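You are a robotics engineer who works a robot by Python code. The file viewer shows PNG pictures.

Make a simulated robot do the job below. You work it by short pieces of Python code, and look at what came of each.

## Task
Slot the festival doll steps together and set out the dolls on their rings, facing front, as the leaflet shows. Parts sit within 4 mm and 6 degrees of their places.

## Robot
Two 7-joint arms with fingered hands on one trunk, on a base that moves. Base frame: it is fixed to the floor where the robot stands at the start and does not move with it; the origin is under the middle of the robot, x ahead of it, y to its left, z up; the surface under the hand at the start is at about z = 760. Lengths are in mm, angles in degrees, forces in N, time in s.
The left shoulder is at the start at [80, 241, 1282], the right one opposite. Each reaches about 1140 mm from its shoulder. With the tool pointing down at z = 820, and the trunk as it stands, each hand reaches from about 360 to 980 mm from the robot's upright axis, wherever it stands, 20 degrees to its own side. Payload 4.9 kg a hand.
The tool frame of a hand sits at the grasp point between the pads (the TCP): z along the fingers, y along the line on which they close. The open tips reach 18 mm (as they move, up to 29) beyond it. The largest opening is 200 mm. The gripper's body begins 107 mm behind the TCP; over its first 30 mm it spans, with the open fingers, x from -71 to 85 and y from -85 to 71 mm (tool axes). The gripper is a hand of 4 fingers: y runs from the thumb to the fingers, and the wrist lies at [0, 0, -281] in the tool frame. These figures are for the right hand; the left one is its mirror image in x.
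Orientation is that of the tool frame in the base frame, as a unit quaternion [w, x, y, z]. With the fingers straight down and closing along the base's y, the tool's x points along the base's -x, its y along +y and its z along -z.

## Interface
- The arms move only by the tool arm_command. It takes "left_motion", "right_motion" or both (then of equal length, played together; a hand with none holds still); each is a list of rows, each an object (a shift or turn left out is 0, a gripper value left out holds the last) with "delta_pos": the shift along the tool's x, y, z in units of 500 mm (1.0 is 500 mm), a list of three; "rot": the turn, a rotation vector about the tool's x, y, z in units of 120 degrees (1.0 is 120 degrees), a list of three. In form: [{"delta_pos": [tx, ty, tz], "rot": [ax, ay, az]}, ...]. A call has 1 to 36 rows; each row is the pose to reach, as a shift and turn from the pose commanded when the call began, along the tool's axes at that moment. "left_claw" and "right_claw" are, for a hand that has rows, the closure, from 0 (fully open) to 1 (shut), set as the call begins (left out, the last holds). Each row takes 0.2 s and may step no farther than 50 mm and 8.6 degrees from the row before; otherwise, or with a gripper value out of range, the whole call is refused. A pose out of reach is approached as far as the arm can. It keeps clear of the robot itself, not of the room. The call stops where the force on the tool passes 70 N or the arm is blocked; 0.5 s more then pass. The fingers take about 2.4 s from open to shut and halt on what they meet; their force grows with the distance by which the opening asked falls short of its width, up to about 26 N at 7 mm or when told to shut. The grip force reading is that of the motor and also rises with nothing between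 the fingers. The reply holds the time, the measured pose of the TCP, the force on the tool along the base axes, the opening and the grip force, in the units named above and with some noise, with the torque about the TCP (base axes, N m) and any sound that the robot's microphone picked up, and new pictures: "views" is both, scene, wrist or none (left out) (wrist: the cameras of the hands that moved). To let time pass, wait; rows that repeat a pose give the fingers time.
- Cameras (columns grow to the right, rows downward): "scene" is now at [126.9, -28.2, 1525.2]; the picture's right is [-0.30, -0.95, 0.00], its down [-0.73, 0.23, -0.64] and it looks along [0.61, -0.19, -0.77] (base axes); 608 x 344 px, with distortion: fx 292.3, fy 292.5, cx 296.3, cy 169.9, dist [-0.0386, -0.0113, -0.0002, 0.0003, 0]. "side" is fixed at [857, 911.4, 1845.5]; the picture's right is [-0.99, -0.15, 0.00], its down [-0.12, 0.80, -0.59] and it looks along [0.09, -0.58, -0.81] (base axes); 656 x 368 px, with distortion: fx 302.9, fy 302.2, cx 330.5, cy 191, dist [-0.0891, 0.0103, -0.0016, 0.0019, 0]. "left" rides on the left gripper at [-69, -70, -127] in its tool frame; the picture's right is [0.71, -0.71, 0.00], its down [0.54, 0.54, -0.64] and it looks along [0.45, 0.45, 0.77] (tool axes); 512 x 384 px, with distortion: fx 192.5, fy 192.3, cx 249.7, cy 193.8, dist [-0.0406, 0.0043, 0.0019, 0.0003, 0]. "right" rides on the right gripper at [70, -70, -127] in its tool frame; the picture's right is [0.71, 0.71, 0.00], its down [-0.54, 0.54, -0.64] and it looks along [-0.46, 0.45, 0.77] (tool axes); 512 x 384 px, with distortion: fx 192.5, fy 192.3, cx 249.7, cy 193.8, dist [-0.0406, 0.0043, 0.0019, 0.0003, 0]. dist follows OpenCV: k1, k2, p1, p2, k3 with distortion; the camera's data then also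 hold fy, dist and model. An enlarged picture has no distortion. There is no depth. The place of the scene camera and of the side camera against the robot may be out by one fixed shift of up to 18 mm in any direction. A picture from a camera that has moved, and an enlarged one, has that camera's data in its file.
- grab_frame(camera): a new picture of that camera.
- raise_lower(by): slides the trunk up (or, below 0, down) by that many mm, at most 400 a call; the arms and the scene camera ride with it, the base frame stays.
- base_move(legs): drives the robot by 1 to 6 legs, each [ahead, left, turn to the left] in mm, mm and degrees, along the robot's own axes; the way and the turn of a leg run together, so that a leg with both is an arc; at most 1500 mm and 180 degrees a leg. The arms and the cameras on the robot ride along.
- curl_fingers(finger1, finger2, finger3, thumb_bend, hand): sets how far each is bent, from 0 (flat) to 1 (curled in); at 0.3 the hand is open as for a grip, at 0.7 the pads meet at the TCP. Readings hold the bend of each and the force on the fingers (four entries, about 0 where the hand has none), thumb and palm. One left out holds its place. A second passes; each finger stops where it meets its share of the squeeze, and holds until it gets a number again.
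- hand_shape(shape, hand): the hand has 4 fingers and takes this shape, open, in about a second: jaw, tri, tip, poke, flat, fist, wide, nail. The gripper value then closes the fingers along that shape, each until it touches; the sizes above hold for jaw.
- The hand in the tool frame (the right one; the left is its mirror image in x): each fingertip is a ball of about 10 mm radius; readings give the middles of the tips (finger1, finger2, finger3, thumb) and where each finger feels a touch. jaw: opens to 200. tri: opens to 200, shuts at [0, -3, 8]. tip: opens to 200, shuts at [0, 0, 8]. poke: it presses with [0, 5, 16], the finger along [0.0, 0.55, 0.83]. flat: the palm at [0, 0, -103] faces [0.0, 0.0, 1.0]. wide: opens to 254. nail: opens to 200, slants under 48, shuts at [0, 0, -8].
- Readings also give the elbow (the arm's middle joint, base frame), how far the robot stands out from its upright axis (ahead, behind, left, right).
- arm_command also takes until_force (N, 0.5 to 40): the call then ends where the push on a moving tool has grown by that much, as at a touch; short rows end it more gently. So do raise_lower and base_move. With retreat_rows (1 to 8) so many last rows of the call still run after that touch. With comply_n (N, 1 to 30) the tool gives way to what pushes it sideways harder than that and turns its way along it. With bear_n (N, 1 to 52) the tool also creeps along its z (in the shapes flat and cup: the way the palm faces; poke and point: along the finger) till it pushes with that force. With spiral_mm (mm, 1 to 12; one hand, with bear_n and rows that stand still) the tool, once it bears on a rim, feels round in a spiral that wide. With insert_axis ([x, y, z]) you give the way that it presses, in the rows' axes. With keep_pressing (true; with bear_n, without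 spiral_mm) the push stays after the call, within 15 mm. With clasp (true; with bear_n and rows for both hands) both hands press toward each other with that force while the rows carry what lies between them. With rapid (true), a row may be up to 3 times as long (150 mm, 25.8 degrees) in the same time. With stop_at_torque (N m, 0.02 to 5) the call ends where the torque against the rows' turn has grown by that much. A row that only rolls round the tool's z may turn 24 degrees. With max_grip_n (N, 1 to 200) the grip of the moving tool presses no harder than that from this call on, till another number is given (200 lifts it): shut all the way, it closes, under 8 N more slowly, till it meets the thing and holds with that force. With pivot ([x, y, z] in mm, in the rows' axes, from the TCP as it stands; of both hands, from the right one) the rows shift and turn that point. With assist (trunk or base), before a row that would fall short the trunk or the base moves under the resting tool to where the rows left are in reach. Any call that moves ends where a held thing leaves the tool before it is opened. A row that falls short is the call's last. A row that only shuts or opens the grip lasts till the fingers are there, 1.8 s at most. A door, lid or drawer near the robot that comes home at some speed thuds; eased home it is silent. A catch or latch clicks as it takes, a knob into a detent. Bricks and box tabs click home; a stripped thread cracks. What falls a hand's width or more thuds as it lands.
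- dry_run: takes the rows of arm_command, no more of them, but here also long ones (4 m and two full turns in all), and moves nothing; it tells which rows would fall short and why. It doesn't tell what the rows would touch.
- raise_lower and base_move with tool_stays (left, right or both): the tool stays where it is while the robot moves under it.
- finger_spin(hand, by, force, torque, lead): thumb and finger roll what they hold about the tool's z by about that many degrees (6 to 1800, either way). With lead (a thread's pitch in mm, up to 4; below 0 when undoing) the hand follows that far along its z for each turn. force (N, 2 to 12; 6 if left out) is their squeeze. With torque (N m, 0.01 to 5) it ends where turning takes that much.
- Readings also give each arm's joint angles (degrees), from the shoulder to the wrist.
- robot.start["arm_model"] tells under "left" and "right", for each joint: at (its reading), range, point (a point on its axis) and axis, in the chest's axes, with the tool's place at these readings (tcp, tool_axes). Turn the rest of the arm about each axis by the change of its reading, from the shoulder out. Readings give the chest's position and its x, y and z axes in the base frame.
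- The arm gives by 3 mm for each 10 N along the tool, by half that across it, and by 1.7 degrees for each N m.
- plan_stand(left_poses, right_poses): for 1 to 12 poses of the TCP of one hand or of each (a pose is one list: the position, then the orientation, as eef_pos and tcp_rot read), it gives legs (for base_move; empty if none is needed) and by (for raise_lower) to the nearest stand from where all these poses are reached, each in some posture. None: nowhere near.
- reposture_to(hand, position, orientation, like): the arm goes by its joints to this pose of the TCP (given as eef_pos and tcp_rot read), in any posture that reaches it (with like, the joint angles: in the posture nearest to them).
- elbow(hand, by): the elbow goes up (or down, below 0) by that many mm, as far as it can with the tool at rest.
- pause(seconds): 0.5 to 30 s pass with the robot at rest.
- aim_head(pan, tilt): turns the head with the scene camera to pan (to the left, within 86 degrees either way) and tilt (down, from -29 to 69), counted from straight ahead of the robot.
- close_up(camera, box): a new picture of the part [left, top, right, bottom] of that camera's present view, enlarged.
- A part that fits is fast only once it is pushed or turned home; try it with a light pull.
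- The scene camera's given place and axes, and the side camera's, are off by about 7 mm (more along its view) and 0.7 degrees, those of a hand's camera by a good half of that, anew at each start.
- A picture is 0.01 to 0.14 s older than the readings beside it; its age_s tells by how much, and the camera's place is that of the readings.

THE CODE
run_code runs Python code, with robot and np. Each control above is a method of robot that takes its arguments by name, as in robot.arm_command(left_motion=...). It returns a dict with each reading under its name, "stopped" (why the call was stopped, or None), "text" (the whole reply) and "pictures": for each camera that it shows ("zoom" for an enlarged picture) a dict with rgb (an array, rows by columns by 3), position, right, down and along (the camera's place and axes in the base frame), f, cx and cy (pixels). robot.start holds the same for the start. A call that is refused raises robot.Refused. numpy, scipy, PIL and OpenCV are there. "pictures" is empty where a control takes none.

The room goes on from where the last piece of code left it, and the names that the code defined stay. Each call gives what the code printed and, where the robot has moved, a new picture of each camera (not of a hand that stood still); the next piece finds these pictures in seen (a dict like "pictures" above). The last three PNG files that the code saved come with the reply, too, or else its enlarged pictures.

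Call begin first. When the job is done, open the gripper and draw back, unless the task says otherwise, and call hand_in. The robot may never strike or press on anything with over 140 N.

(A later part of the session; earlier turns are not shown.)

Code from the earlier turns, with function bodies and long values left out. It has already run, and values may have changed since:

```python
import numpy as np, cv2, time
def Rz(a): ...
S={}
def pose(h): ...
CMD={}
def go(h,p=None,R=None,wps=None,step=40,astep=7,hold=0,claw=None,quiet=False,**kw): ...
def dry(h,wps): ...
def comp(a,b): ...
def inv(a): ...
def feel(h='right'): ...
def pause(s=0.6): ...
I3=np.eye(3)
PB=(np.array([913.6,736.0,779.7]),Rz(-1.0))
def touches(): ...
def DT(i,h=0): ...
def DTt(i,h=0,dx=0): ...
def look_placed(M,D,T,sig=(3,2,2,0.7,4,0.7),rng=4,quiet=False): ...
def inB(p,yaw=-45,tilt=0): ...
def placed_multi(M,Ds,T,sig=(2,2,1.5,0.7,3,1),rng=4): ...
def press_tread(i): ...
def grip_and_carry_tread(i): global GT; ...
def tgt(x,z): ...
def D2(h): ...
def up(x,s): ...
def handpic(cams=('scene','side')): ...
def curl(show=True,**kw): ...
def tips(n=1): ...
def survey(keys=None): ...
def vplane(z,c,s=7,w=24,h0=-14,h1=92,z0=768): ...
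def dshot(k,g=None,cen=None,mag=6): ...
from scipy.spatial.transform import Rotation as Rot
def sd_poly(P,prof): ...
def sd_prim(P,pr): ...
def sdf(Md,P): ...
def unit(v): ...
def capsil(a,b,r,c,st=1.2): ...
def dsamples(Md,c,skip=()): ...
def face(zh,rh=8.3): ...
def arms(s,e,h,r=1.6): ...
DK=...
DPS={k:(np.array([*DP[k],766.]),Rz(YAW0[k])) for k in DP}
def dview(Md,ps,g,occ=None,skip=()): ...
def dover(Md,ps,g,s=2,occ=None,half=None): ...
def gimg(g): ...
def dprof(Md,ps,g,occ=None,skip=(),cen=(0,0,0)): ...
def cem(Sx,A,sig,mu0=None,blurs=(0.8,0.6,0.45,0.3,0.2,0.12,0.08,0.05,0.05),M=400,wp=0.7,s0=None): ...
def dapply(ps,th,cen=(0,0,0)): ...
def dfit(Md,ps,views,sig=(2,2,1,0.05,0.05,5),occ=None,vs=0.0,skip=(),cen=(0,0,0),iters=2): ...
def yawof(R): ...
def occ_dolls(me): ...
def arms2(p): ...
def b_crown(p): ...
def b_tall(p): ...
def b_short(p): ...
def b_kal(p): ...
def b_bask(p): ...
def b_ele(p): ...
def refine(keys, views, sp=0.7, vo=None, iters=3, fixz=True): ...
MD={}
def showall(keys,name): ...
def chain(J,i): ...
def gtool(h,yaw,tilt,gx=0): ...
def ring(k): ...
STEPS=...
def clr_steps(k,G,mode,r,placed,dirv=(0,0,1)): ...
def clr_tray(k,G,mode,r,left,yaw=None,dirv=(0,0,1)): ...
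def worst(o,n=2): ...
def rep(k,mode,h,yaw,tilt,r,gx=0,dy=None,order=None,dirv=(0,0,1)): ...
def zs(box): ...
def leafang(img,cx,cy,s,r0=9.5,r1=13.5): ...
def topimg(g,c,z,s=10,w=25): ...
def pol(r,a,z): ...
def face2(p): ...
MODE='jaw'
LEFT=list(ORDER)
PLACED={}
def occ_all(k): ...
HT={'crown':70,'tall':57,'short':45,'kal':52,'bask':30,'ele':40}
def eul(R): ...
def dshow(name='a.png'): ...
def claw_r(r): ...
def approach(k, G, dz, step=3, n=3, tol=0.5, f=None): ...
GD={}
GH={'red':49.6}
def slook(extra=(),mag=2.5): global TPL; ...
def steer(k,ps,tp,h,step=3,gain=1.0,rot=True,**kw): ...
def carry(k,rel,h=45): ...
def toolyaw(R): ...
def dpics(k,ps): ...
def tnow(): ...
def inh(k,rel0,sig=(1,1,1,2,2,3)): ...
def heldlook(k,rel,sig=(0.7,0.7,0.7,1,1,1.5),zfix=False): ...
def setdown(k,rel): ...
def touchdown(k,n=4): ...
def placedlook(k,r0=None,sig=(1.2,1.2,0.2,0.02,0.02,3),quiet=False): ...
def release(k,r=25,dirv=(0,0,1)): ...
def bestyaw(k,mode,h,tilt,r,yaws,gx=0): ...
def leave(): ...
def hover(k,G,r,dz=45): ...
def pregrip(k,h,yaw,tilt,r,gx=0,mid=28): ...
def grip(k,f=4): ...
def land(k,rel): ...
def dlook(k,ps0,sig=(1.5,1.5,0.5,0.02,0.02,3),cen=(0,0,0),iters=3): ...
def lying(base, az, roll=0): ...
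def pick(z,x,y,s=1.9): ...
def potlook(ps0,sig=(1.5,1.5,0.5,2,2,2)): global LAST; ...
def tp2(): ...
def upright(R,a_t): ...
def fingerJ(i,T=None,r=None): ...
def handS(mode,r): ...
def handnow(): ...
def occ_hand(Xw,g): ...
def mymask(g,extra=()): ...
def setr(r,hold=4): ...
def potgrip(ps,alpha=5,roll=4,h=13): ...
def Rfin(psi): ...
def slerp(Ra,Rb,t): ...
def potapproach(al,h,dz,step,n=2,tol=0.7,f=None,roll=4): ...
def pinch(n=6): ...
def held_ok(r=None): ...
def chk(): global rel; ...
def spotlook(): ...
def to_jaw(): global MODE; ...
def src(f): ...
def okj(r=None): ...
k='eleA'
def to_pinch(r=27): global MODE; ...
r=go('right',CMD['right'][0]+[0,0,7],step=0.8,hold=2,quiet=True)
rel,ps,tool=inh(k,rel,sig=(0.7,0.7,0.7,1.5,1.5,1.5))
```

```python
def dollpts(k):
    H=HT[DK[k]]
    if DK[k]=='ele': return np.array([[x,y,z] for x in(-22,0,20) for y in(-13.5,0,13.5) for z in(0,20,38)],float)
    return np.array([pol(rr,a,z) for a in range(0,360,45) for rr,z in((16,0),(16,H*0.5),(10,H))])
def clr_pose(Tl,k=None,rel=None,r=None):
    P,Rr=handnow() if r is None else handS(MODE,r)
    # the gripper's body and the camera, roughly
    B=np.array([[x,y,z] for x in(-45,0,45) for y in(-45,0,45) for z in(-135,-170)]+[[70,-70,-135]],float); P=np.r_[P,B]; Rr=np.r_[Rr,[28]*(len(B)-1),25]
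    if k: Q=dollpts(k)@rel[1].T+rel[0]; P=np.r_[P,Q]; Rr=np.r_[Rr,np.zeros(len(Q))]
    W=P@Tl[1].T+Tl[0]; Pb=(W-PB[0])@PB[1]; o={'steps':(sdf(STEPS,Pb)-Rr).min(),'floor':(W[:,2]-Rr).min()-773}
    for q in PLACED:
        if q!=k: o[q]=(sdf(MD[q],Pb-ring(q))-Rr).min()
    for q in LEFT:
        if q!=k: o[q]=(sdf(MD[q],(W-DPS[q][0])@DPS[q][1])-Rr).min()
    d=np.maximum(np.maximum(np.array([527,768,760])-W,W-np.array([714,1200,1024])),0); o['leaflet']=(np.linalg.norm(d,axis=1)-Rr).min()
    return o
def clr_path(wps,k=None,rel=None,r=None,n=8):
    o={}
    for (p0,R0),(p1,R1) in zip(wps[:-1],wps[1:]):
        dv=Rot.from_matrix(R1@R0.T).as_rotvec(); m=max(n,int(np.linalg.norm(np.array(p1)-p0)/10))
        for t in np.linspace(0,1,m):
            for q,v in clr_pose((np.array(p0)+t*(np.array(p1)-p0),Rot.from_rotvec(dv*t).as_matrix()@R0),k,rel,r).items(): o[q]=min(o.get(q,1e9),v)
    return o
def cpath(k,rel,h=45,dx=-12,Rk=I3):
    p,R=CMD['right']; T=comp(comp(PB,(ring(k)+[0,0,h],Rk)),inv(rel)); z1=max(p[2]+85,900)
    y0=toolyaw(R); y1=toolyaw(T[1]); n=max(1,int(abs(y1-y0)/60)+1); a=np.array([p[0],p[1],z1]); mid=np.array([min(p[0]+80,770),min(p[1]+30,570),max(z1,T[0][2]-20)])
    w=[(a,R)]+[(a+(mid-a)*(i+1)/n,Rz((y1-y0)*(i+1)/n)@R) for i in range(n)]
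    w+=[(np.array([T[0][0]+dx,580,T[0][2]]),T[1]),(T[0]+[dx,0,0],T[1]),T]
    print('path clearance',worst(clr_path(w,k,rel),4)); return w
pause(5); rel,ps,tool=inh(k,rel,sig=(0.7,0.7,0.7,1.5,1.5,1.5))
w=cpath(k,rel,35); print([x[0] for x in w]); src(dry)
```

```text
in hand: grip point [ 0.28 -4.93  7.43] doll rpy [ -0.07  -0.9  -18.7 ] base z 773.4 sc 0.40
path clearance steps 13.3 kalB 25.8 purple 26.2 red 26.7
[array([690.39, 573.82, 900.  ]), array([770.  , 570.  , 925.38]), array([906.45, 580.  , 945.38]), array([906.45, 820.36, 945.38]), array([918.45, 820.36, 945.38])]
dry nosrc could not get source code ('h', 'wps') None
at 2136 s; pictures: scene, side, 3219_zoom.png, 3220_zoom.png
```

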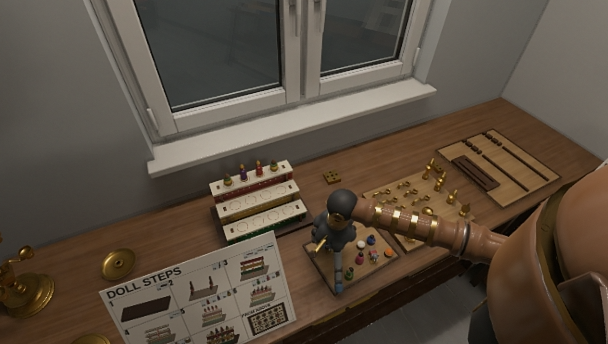

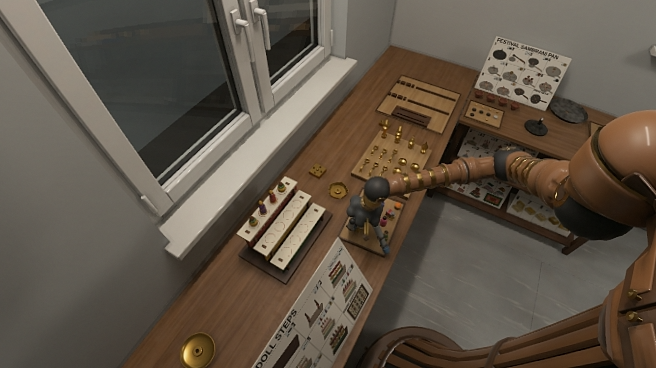

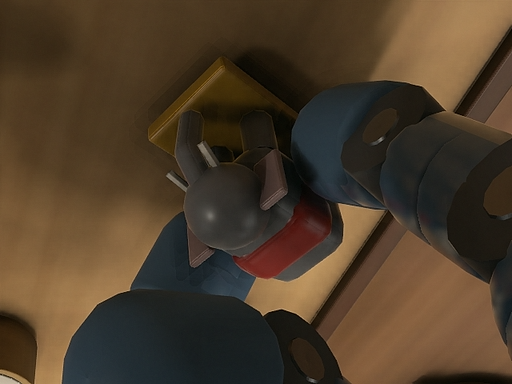

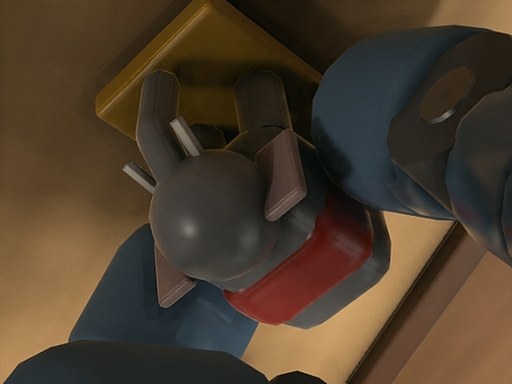

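```python
def okh(r=None):
    return held_ok(r) if MODE=='pinch' else okj(r)
def carry2(k,rel,w):
    r=go('right',CMD['right'][0]+[0,0,30],step=3,quiet=True); okh(r)
    r=go('right',*w[0],step=8,quiet=True); okh(r)
    r=go('right',wps=w[1:-2],step=12,astep=5,hold=1,quiet=True); okh(r); print('elbow',S['right_elbow'],'joints',S['right_joint angles'])
    assert np.linalg.norm(pose('right')[0]-w[-3][0])<6
    r=go('right',*w[-2],step=10,hold=1,quiet=True); okh(r)
    r=go('right',*w[-1],step=4,hold=3); okh(r); print('elbow',S['right_elbow'],'joints',S['right_joint angles'])
print(dry('right',w))
```

```text
every row is in reach
right fingertips at the last pose, as now bent (base frame): [[1152.0, 472.0, 932.0], [1110.0, 468.0, 995.0], [1138.0, 436.0, 931.0], [1001.0, 512.0, 936.0]]
at 2136 s; pictures: scene, side
```

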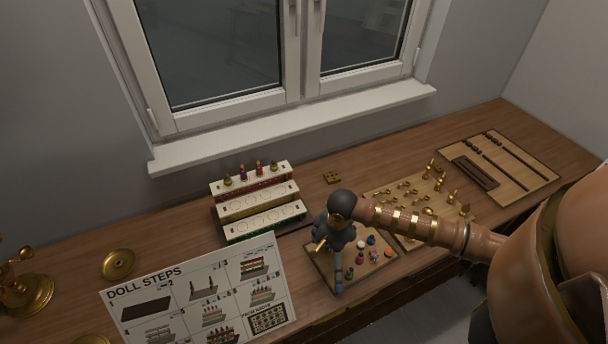

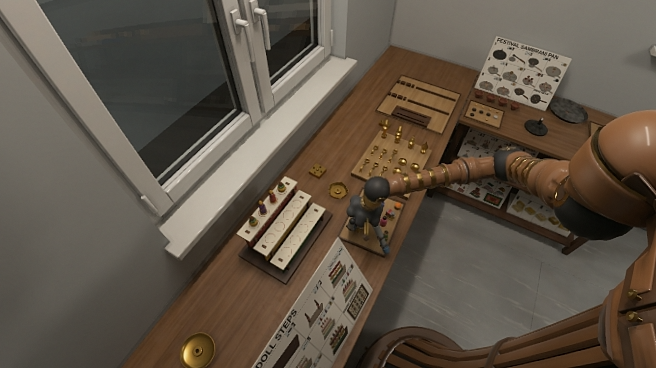

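```python
carry2(k,rel,w)
rel,ps,tp,e,a=heldlook(k,rel); feel(); dshow()
```

```text
elbow [589.1, 189.9, 1247.5] joints [56.6, 65.3, -91.3, 90.2, 59.1, -80.3, 36.5]
r p=[917.5 820.8 942.6] zyx=[-91.72 -10.4   -0.3 ] F=[-0.18 -0.38 -0.1 ] M=[0.01 0.01 0.01] w=142.0 g=1.6
elbow [730.4, 274.5, 1242.8] joints [33.2, 64.3, -89.1, 87.2, 55.6, -83.6, 56.2]
   in hand: grip point [ 0.31 -5.08  7.43] doll rpy [ 0.1  -0.61 -1.38] base z 911.1 sc 0.40
   vs ring [-1.89 -0.32 32.57] rpy [ 0.12 -0.65 -0.32] | steps [913.49 734.85 780.56] inl 0.86 n 1976
r p=[917.5 820.8 942.6] zyx=[-91.72 -10.4   -0.3 ] F=[-0.18 -0.38 -0.1 ] M=[0.01 0.01 0.01] w=142.0 g=1.6 tips [[19.0, 0.0, 12.4], [-0.4, -25.1, -57.4], [-19.3, -0.3, 12.9], [-0.3, -152.1, -20.0]] ff [2.0, 0.0, 2.0, 0.0, 0.1, 0.1] touch [[12.0, 0.7, 12.1], None, [-11.5, -0.4, 12.9], None]
at 2153 s; pictures: scene, right, side, a.png
```

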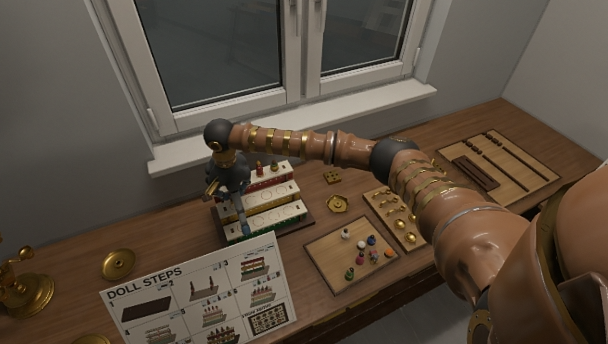

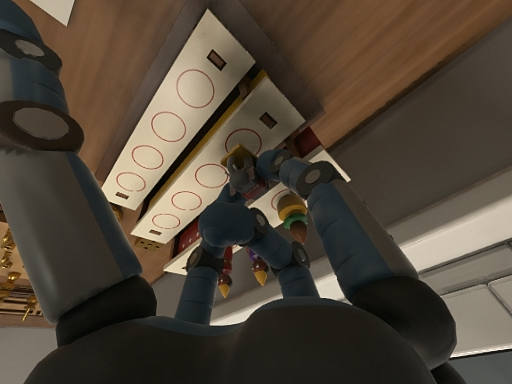

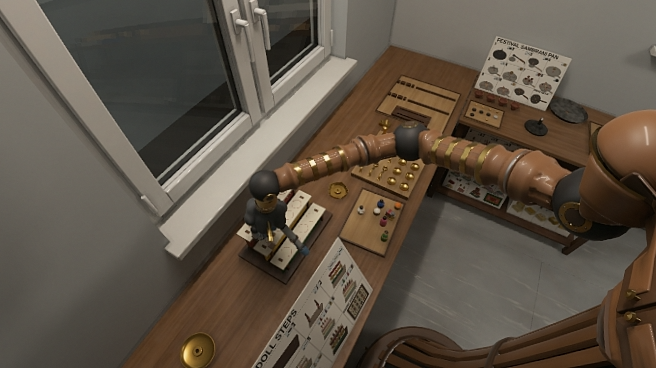

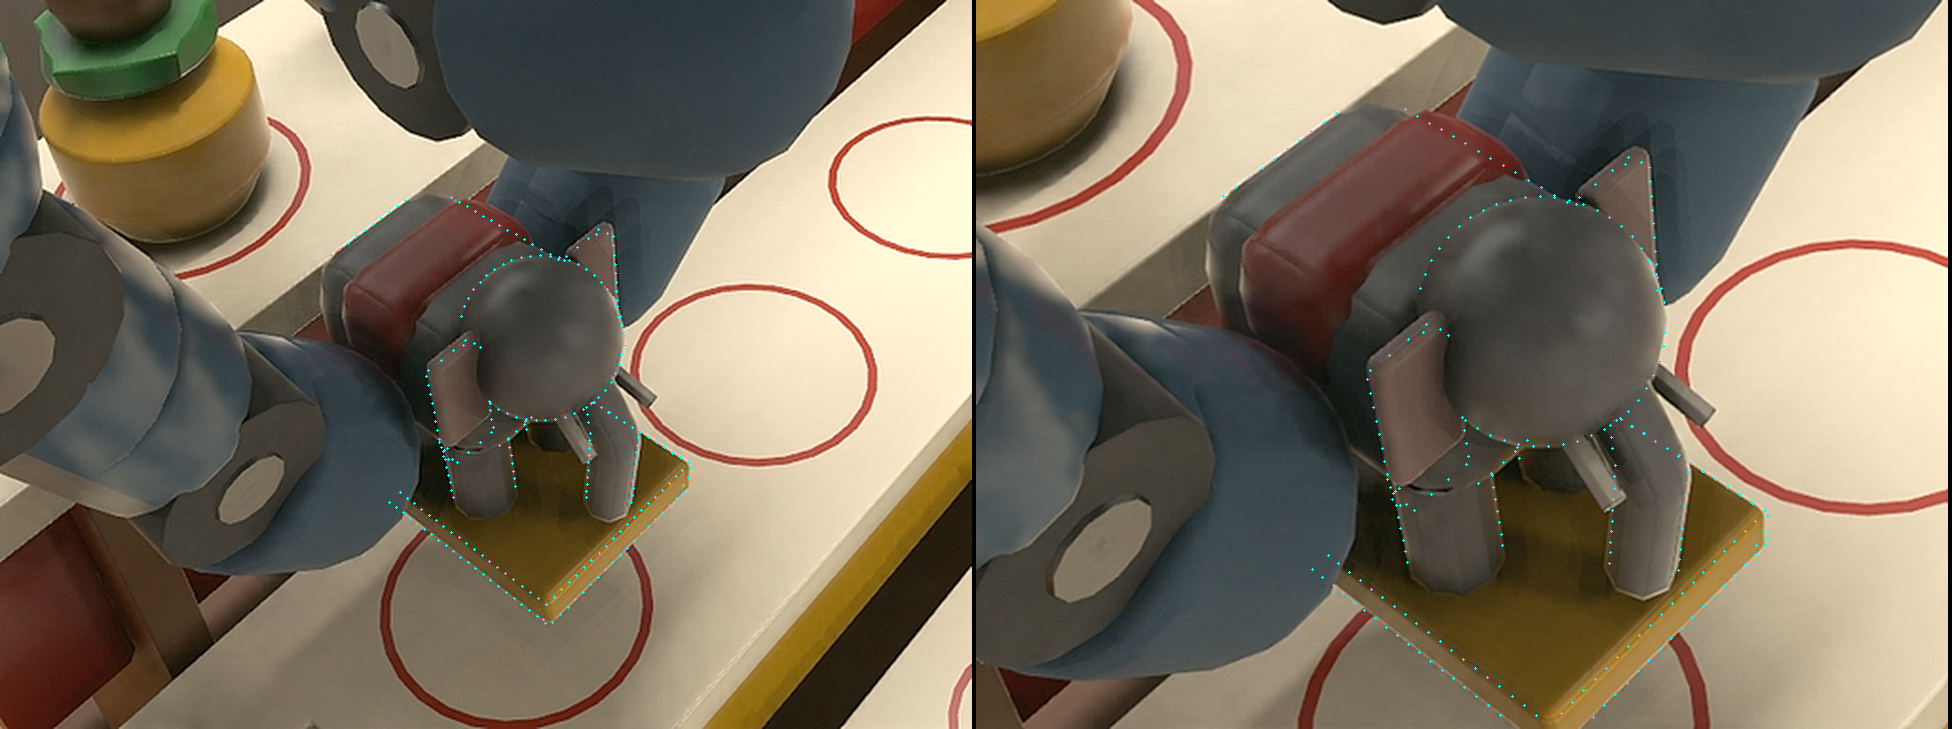

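```python
_heldlook=heldlook
def heldlook(k,rel,sig=(0.7,0.7,0.7,1,1,1.5),zfix=False):
    okh(); return _heldlook(k,rel,sig,zfix)
T=comp(comp(PB,(ring(k),I3)),inv(rel)); o=clr_pose(T); print(worst(o,4)); assert min(o.values())>3
rel,e,a=land(k,rel); dshow()
```

```text
kalB 8.9 steps 13.3 purple 37.7 leaflet 40.0
   in hand: grip point [ 0.29 -5.05  7.46] doll rpy [ 0.1  -0.64 -1.38] base z 911.1 sc 0.40
   vs ring [-1.85 -0.32 32.54] rpy [ 0.12 -0.68 -0.32] | steps [913.5  734.84 780.56] inl 0.87 n 1959
   in hand: grip point [ 0.27 -5.02  7.47] doll rpy [ 0.14  0.09 -0.99] base z 892.1 sc 0.40
   vs ring [-0.52 -0.93 14.69] rpy [0.24 0.08 0.02] | steps [915.01 734.5  779.57] inl 0.85 n 1760
   in hand: grip point [ 0.27 -5.02  7.48] doll rpy [ 0.09  0.05 -0.98] base z 883.4 sc 0.40
   vs ring [1.74 0.35 5.81] rpy [ 0.26 -0.02  0.08] | steps [913.62 734.08 779.87] inl 0.86 n 1690
   in hand: grip point [ 0.28 -5.03  7.47] doll rpy [ 0.34 -0.02 -0.95] base z 881.3 sc 0.41
   vs ring [0.43 0.78 3.6 ] rpy [ 0.27 -0.05  0.1 ] | steps [914.48 735.34 779.59] inl 0.86 n 1640
r p=[918.92 818.66 909.4 ] zyx=[-91.36  -9.73  -0.21] F=[-0.66 -0.24  0.7 ] M=[ 0.01  0.03 -0.01] w=141.9 g=2.9
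   in hand: grip point [ 0.03 -4.82  6.22] doll rpy [ 0.03 -0.26 -0.84] base z 876.2 sc 0.38
   (raw [ 0.28 -1.14 -0.01] )
   vs ring [ 0.27 -1.13  0.  ] rpy [-0.02 -0.29  0.17] | steps [913.41 736.07 778.17] inl 0.85 n 1636
r p=[918.92 818.66 909.4 ] zyx=[-91.36  -9.73  -0.21] F=[-0.66 -0.24  0.7 ] M=[ 0.01  0.03 -0.01] w=141.9 g=2.9 tips [[19.0, 0.0, 12.4], [-0.4, -25.1, -57.4], [-19.3, -0.3, 12.9], [-0.3, -152.1, -20.0]] ff [2.4, 0.1, 2.6, 0.0, 0.0, 0.0] touch [[10.6, -0.6, 12.3], None, [-11.2, 0.1, 13.3], None]
   in hand: grip point [ 0.1  -4.89  6.02] doll rpy [ 0.02 -0.27 -0.84] base z 876.4 sc 0.39
   (raw [ 0.19 -1.08  0.19] )
   vs ring [ 0.32 -1.19  0.  ] rpy [-0.02 -0.3   0.18] | steps [913.4  736.07 778.18] inl 0.85 n 1609
at 2161 s; pictures: scene, right, side, a.png
```

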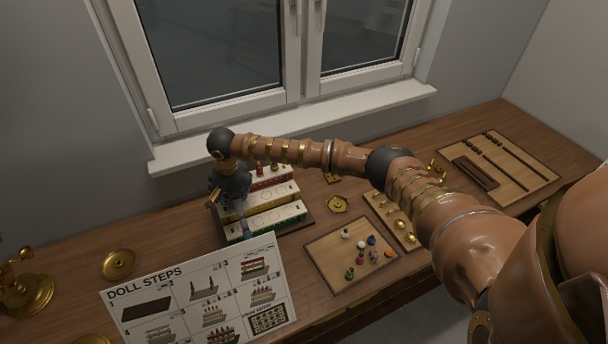

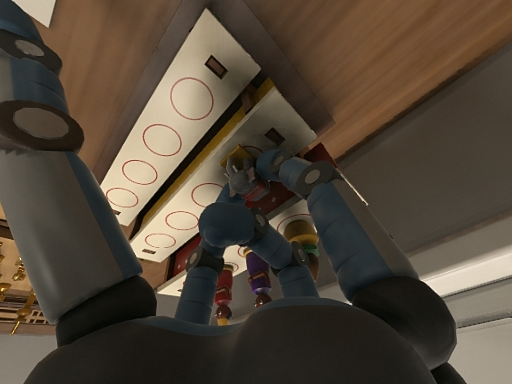

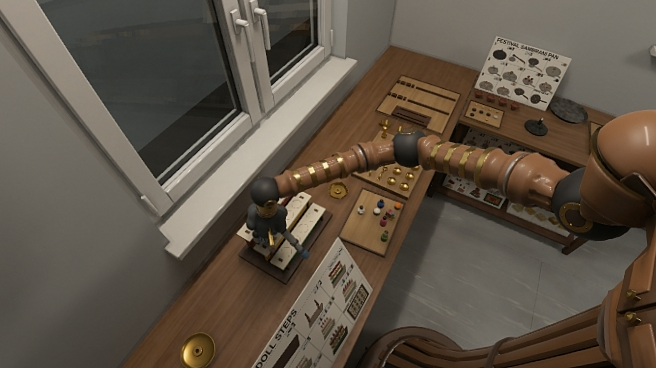

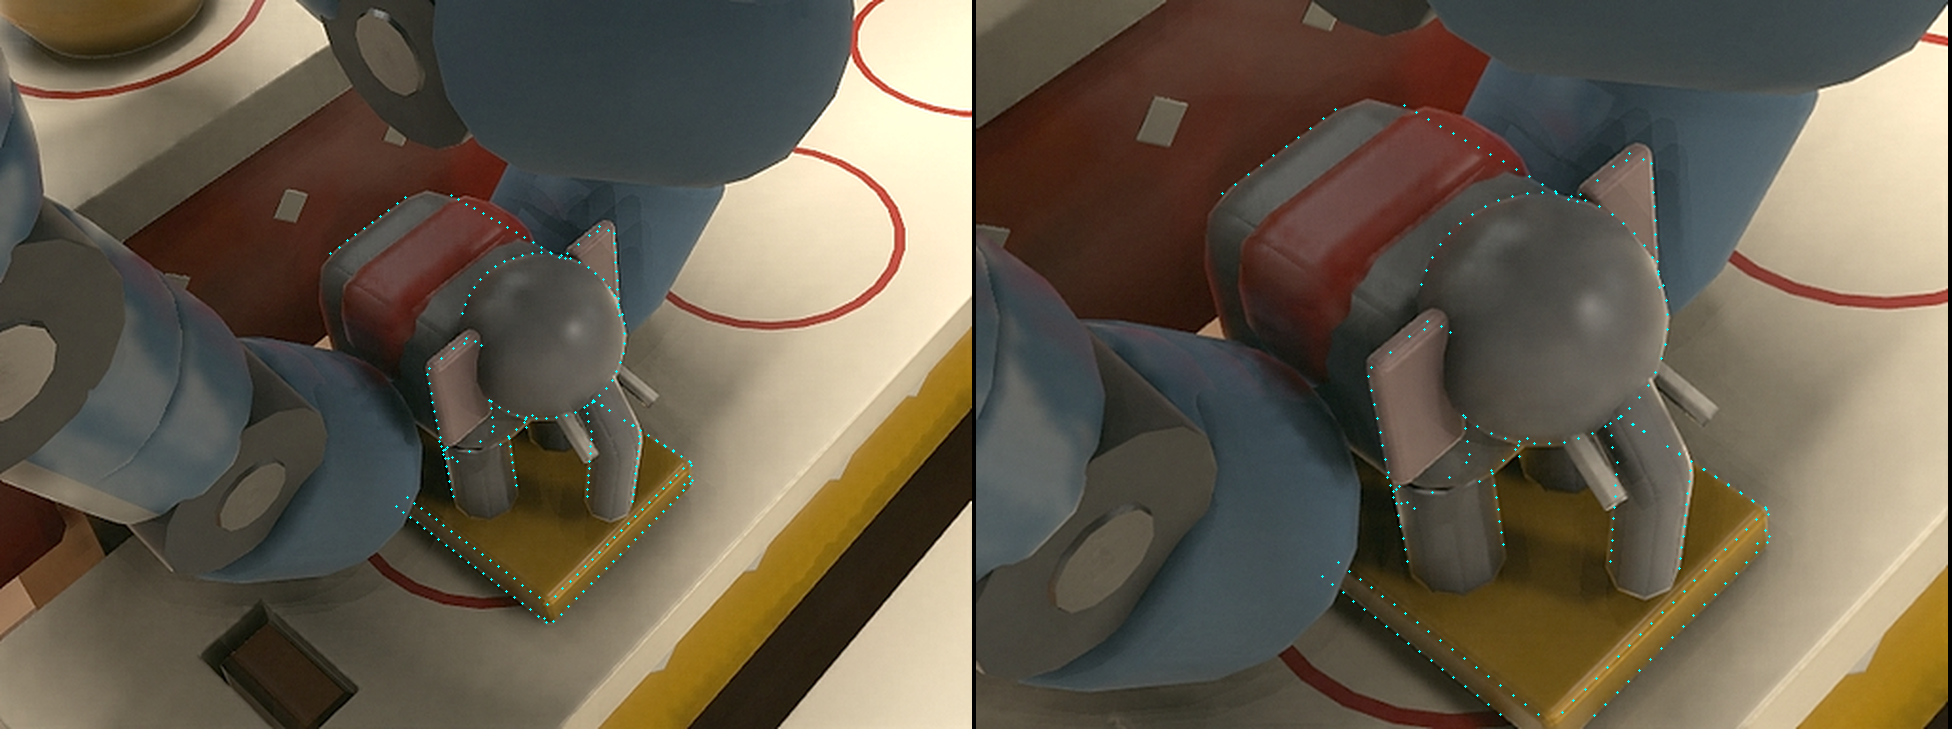

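```python
PLACED[k]=(ring(k)+e,Rz(0.2))
release(k,r=29)
```

```text
r p=[918.84 819.16 909.1 ] zyx=[-91.36  -9.73  -0.21] F=[-0.57  0.11 -0.6 ] M=[ 0.   -0.03 -0.01] w=142.3 g=0.1 tips [[30.2, -0.2, 8.4], [-0.4, -25.1, -57.4], [-29.7, -0.3, 7.7], [-0.3, -152.1, -20.0]] ff [0.1, 0.0, 0.0, 0.1, 0.0, 0.1] touch None
PLACED eleA off ring [ 0.1  -1.33] (dz 0.0) yaw -0.3 sc 0.39 inl 0.86
PLACED eleA off ring [ 0.32 -1.26] (dz 0.0) yaw -0.4 sc 0.41 inl 0.84
at 2170 s; pictures: scene, right, side, b.png, a.png
```

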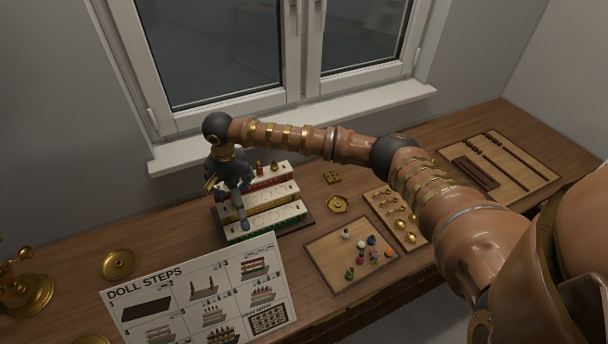

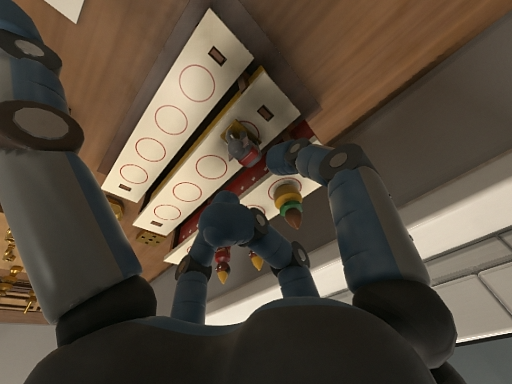

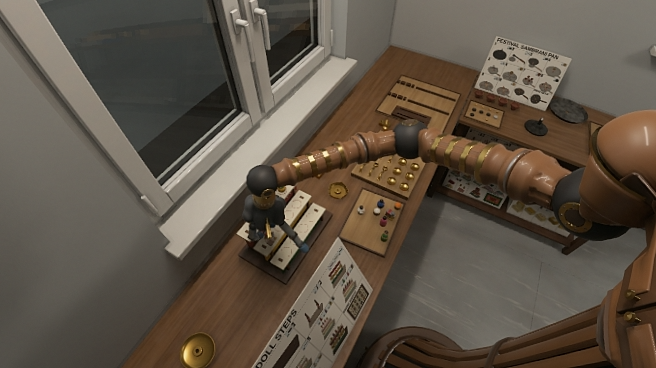

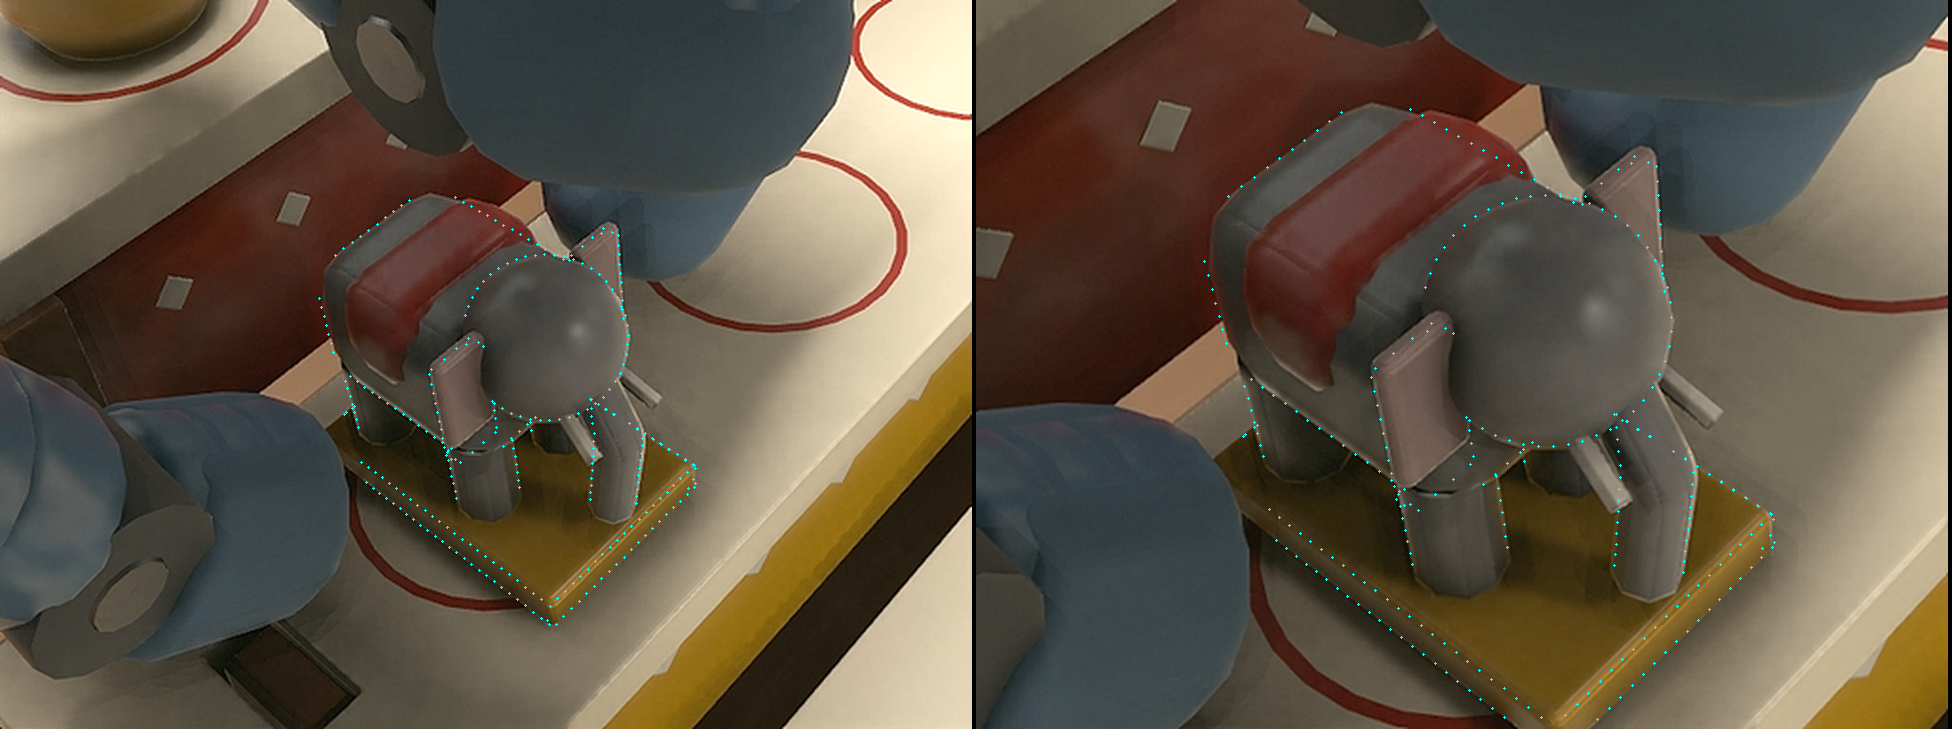

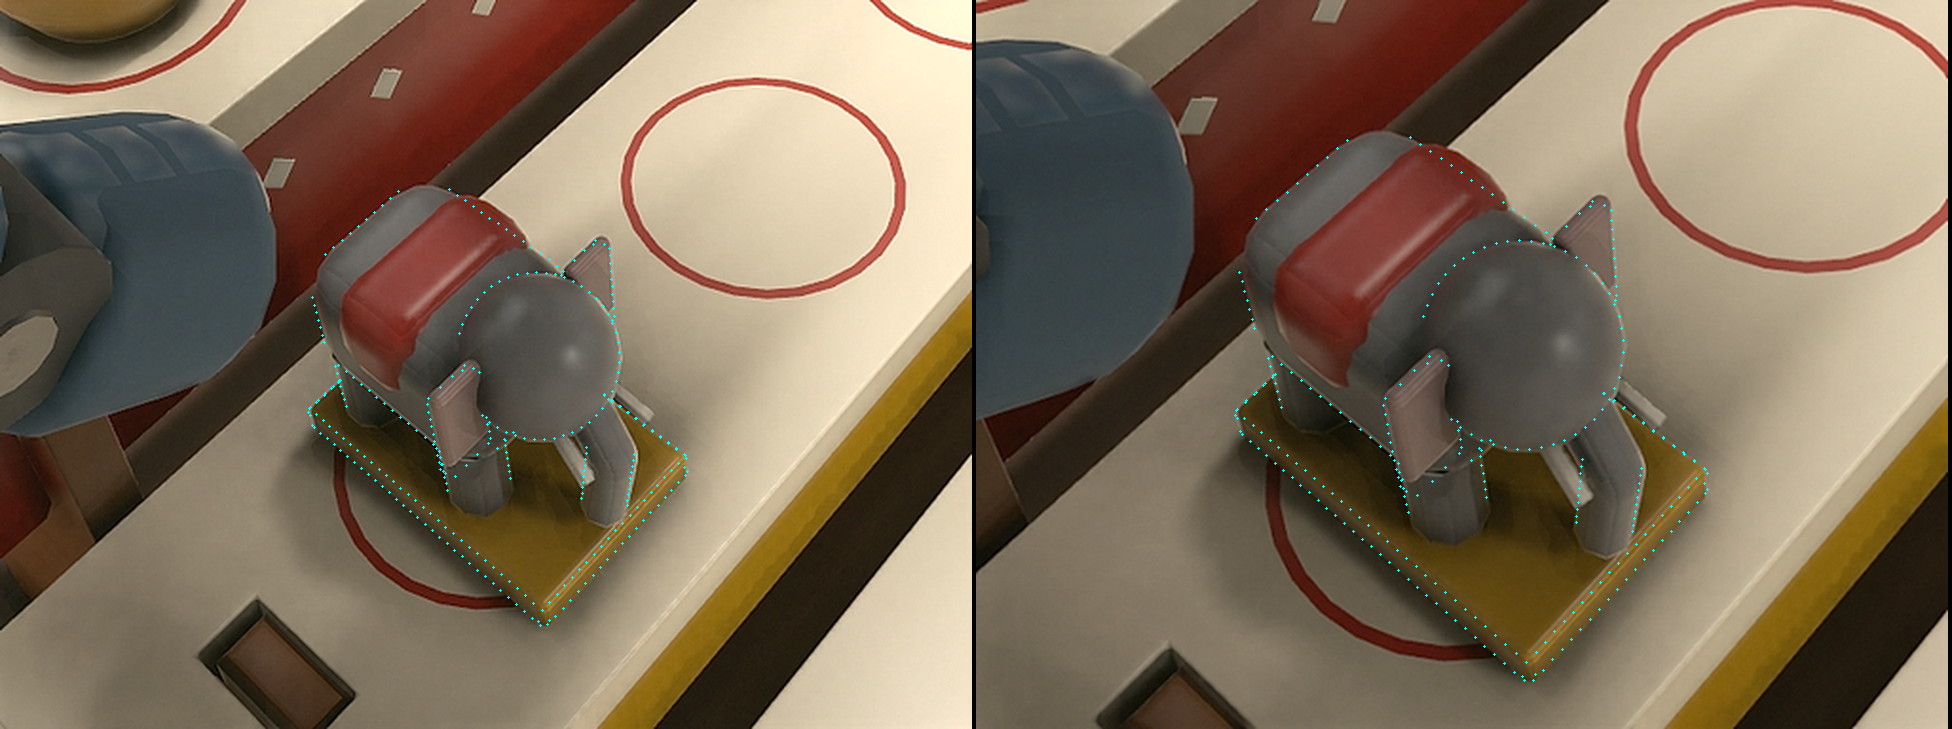

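```python
k='pink'; print(MD[k][:4]); print(GD['red'],GH, MD['red'][:3])
for tilt in (8,11,15):
    for r in (22.5,24):
        print('tilt',tilt,'r',r); bestyaw(k,'jaw',47.6,tilt,r,(-60,-52,-45,-38,-30))
```

```text
[('sor', [(0, 0), (np.float64(13.740190612289737), 0), (np.float64(13.846183926833248), np.float64(6.00319443576822)), (np.float64(14.003892782451935), np.float64(15.256942542018674)), (np.float64(11.795330116133995), np.float64(26.051000619994362)), (np.float64(11.2608336624101), np.float64(30.950846381380256)), (np.float64(9.154693925005619), np.float64(37.42974489238749)), (4, np.float64(41.42974489238749)), (0, np.float64(41.52974489238749))]), ('sph', (0, 0, np.float64(47.625306423995184)), np.float64(8.412401792277976)), ('sph', (np.float64(1.2634871538031167), 0, np.float64(49.05356523388229)), np.float64(8.143298354992847)), ('sph', (-7.4, 3.15, np.float64(48.240328013075484)), 1.55)]
(array([ 0. ,  0. , 57.6]), array([[-0.67,  0.74,  0.  ],
       [ 0.74,  0.67,  0.  ],
       [ 0.  ,  0.  , -1.  ]])) {'red': 49.6, 'purple': 53.2, 'kalB': 38, 'kalA': 14.5, 'eleA': 24.5} [('sor', [(0, 0), (np.float64(13.951726417034688), 0), (np.float64(13.951726417034688), np.float64(3.680514286183017)), (np.float64(11.517209945176537), np.float64(3.880514286183017)), (np.float64(12.064687506988307), np.float64(16.18295701478604)), (np.float64(9.661508649073077), np.float64(27.178371746640728)), (np.float64(9.450562652813684), np.float64(38.15172246395317)), (4, np.float64(41.15172246395317)), (0, np.float64(41.25172246395317))]), ('sph', (0, 0, np.float64(49.578450814278895)), np.float64(8.372211531747581)), ('sph', (np.float64(1.214116804688817), 0, np.float64(50.88145505023562)), np.float64(8.265957879575032))]
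tilt 8 r 22.5
pink yaw -60 | tray: eleB 7.5 wbask 17.9 | steps: steps 3.4 purple 13.5
pink yaw -52 | tray: eleB 5.4 wbask 17.5 | steps: steps 4.9 red 10.1
pink yaw -45 | tray: eleB 4.1 wbask 17.7 | steps: steps 6.6 red 7.1
pink yaw -38 | tray: eleB 3.4 wbask 18.4 | steps: steps 4.9 red 7.4
pink yaw -30 | tray: eleB 3.5 wbask 19.7 | steps: steps 3.4 red 10.1
tilt 8 r 24
pink yaw -60 | tray: eleB 6.8 wbask 16.8 | steps: steps 2.2 eleA 12.6
pink yaw -52 | tray: eleB 4.5 wbask 16.3 | steps: steps 3.9 red 9.5
pink yaw -45 | tray: eleB 3.0 wbask 16.5 | steps: steps 5.6 red 6.4
pink yaw -38 | tray: eleB 2.2 wbask 17.2 | steps: steps 3.9 red 6.7
pink yaw -30 | tray: eleB 2.3 wbask 18.6 | steps: steps 2.2 red 9.4
tilt 11 r 22.5
pink yaw -60 | tray: eleB 7.3 wbask 17.2 | steps: steps 3.9 eleA 13.3
pink yaw -52 | tray: eleB 5.1 wbask 16.9 | steps: steps 5.4 red 13.5
pink yaw -45 | tray: eleB 3.7 wbask 17.1 | steps: steps 6.9 red 10.5
pink yaw -38 | tray: eleB 2.9 wbask 17.9 | steps: steps 5.4 red 10.3
pink yaw -30 | tray: eleB 2.9 wbask 19.3 | steps: steps 3.9 red 12.7
tilt 11 r 24
pink yaw -60 | tray: eleB 6.5 wbask 16.0 | steps: steps 2.9 eleA 12.3
pink yaw -52 | tray: eleB 4.1 wbask 15.7 | steps: steps 4.4 red 13.0
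pink yaw -45 | tray: eleB 2.5 wbask 15.9 | steps: steps 6.0 red 9.8
pink yaw -38 | tray: eleB 1.7 wbask 16.7 | steps: steps 4.4 red 9.7
pink yaw -30 | tray: eleB 1.7 wbask 18.3 | steps: steps 2.9 red 11.9
tilt 15 r 22.5
pink yaw -60 | tray: eleB 6.9 wbask 16.1 | steps: steps 4.8 eleA 12.9
pink yaw -52 | tray: eleB 4.5 wbask 15.8 | steps: steps 6.1 eleA 14.7
pink yaw -45 | tray: eleB 2.9 wbask 16.2 | steps: steps 7.5 red 15.0
pink yaw -38 | tray: eleB 2.0 wbask 17.1 | steps: steps 6.1 red 14.5
pink yaw -30 | tray: eleB 1.9 wbask 18.7 | steps: steps 4.8 purple 15.8
tilt 15 r 24
pink yaw -60 | tray: eleB 6.3 wbask 15.0 | steps: steps 3.8 eleA 11.8
pink yaw -52 | tray: eleB 3.6 wbask 14.7 | steps: steps 5.2 eleA 13.9
pink yaw -45 | tray: eleB 1.8 wbask 15.1 | steps: steps 6.7 red 14.5
pink yaw -38 | tray: eleB 0.8 wbask 16.0 | steps: steps 5.2 red 13.9
pink yaw -30 | tray: eleB 0.7 wbask 17.7 | steps: steps 3.8 purple 15.4
at 2170 s; pictures: none, as the robot has not moved
```

```python
def freeair():
    leave(); p,R=CMD['right']; go('right',[720,540,1020],R,step=22,hold=1,quiet=True)
def pre2(k,h,yaw,tilt,r,gx=0,mid=28,stop=False):
    GD[k]=gtool(h,yaw,tilt,gx); GH[k]=h
    hover(k,GD[k],r,50)
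    ok=approach(k,GD[k],mid,step=5,n=2,tol=1.0)
    if not stop: ok=ok and approach(k,GD[k],12,step=3,n=2,tol=1.2,f=4) and approach(k,GD[k],0,step=1.5,n=3,tol=0.6,f=4)
    feel(); dshow(); return ok
freeair(); to_jaw(); go('right',claw=claw_r(23.5),hold=14,max_grip_n=15,quiet=True); go('right',hold=1,max_grip_n=4,quiet=True); feel()
pre2('pink',47.4,-53,14,23.5,stop=True)
```

```text
r p=[ 721.26  539.84 1023.6 ] zyx=[-91.45  -9.81  -0.13] F=[ 0.66  0.24 -0.9 ] M=[-0.02 -0.02 -0.02] w=199.9 g=0.0 tips [[108.3, 0.0, 8.1], [0.2, 108.6, 7.3], [-109.6, -0.2, 8.5], [0.1, -110.2, 8.3]] ff [0.1, 0.0, 0.0, 0.0, 0.1, 0.1] touch None
r p=[ 721.26  539.84 1023.6 ] zyx=[-91.45  -9.81  -0.13] F=[-0.31  0.85  0.5 ] M=[-0.02  0.    0.01] w=26.8 g=0.1 tips [[23.3, 0.1, 7.6], [-0.4, 23.2, 8.4], [-22.7, -0.4, 7.6], [0.3, -23.0, 7.3]] ff [0.0, 0.1, 0.1, 0.1, 0.1, 0.0] touch None
r p=[602.99 502.54 868.5 ] zyx=[47.4   2.92 14.09] F=[-0.26 -0.73  0.4 ] M=[-0.01 -0.01  0.01] w=26.8 g=0.1
joints [91.1, 72.5, -117.3, 112.6, 76.8, -69.3, -112.5]
   pink at [602.06 505.76 767.07] yaw 102.0 sc 0.46 tool err [  1.75   0.9  -18.47] [-0.12 -0.47  1.17]
   pink at [603.31 505.94 766.2 ] yaw 101.4 sc 0.43 tool err [ 0.63 -0.8   0.01] [ 0.19  0.23 -0.88]
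r p=[603.32 504.26 852.1 ] zyx=[48.84  2.7  13.47] F=[0.66 0.24 0.5 ] M=[0.   0.   0.02] w=26.8 g=0.2 tips [[23.3, 0.1, 7.6], [-0.4, 23.2, 8.4], [-22.7, -0.4, 7.6], [0.3, -23.0, 7.3]] ff [0.0, 0.0, 0.0, 0.0, 0.0, 0.0] touch None
at 2203 s; pictures: scene, right, side, a.png
```

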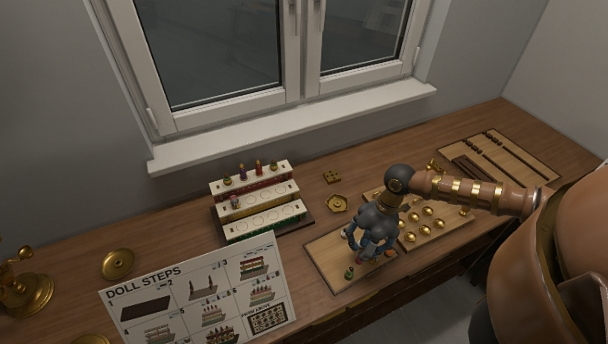

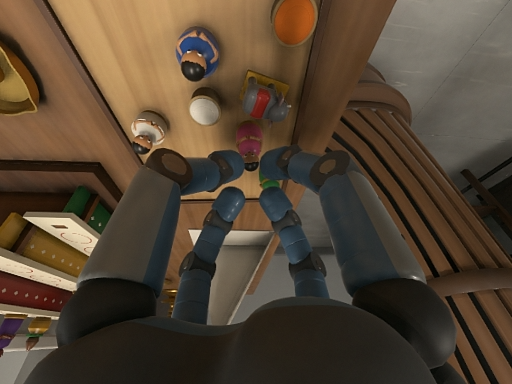

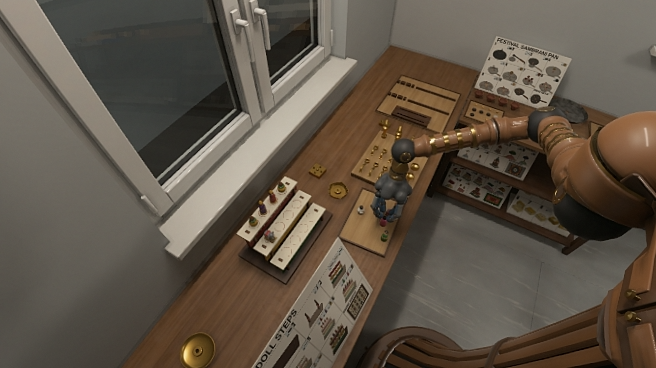

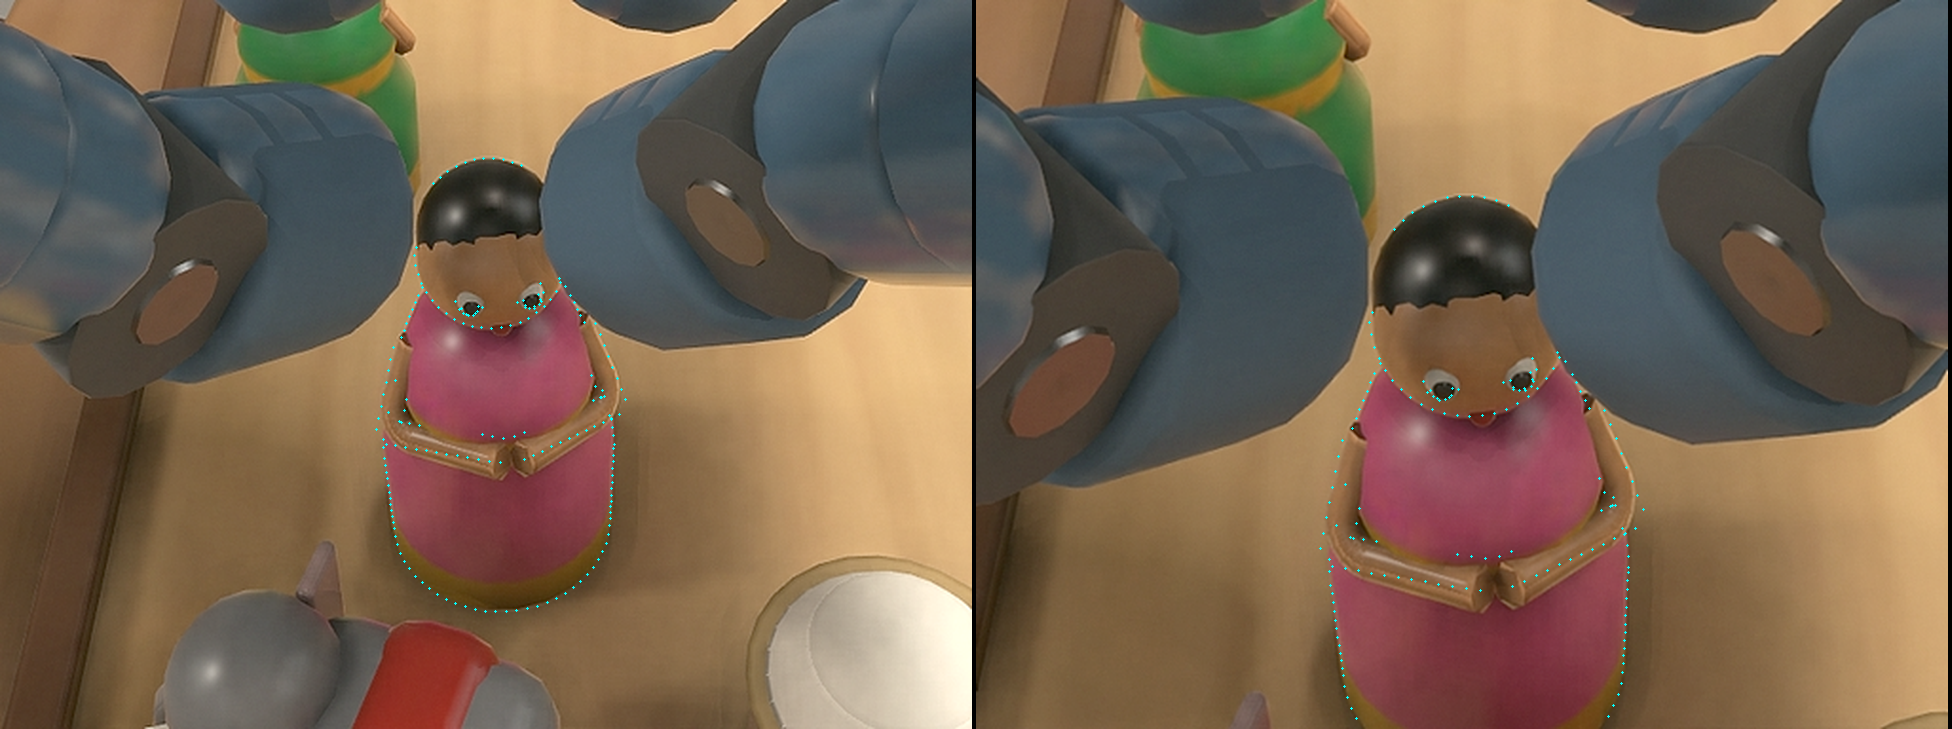

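```python
k='pink'
ok=approach(k,GD[k],14,step=3,n=2,tol=1.0,f=4) and approach(k,GD[k],0,step=1.5,n=3,tol=0.6,f=4)
feel(); dshow()
```

```text
pink at [603.28 505.96 766.21] yaw 101.7 sc 0.43 tool err [  0.61  -0.77 -13.98] [ 0.19  0.23 -0.55]
   pink at [604.22 506.22 767.24] yaw 102.1 sc 0.42 tool err [-0.78  0.36 -0.55] [ 0.24  0.24 -0.1 ]
   pink at [604.22 506.23 767.26] yaw 102.0 sc 0.43 tool err [ -0.78   0.36 -14.53] [ 0.24  0.24 -0.15]
   pink at [602.54 505.54 767.57] yaw 101.8 sc 0.43 tool err [ 0.03  1.33 -0.49] [ 0.12  0.22 -0.31]
   pink at [604.13 505.12 767.57] yaw 101.9 sc 0.43 tool err [0.09 0.83 0.21] [ 0.2   0.3  -0.36]
   pink at [603.87 506.08 767.73] yaw 102.0 sc 0.43 tool err [-0.25 -0.55  0.89] [ 0.26  0.31 -0.15]
r p=[605.23 503.68 822.  ] zyx=[48.84  2.7  13.47] F=[ 0.39 -0.5   0.3 ] M=[-0.01 -0.04  0.02] w=26.8 g=0.0 tips [[23.3, 0.1, 7.6], [-0.4, 23.2, 8.4], [-22.7, -0.4, 7.6], [0.3, -23.0, 7.3]] ff [0.0, 0.0, 0.1, 0.0, 0.1, 0.0] touch None
at 2210 s; pictures: scene, right, side, a.png
```

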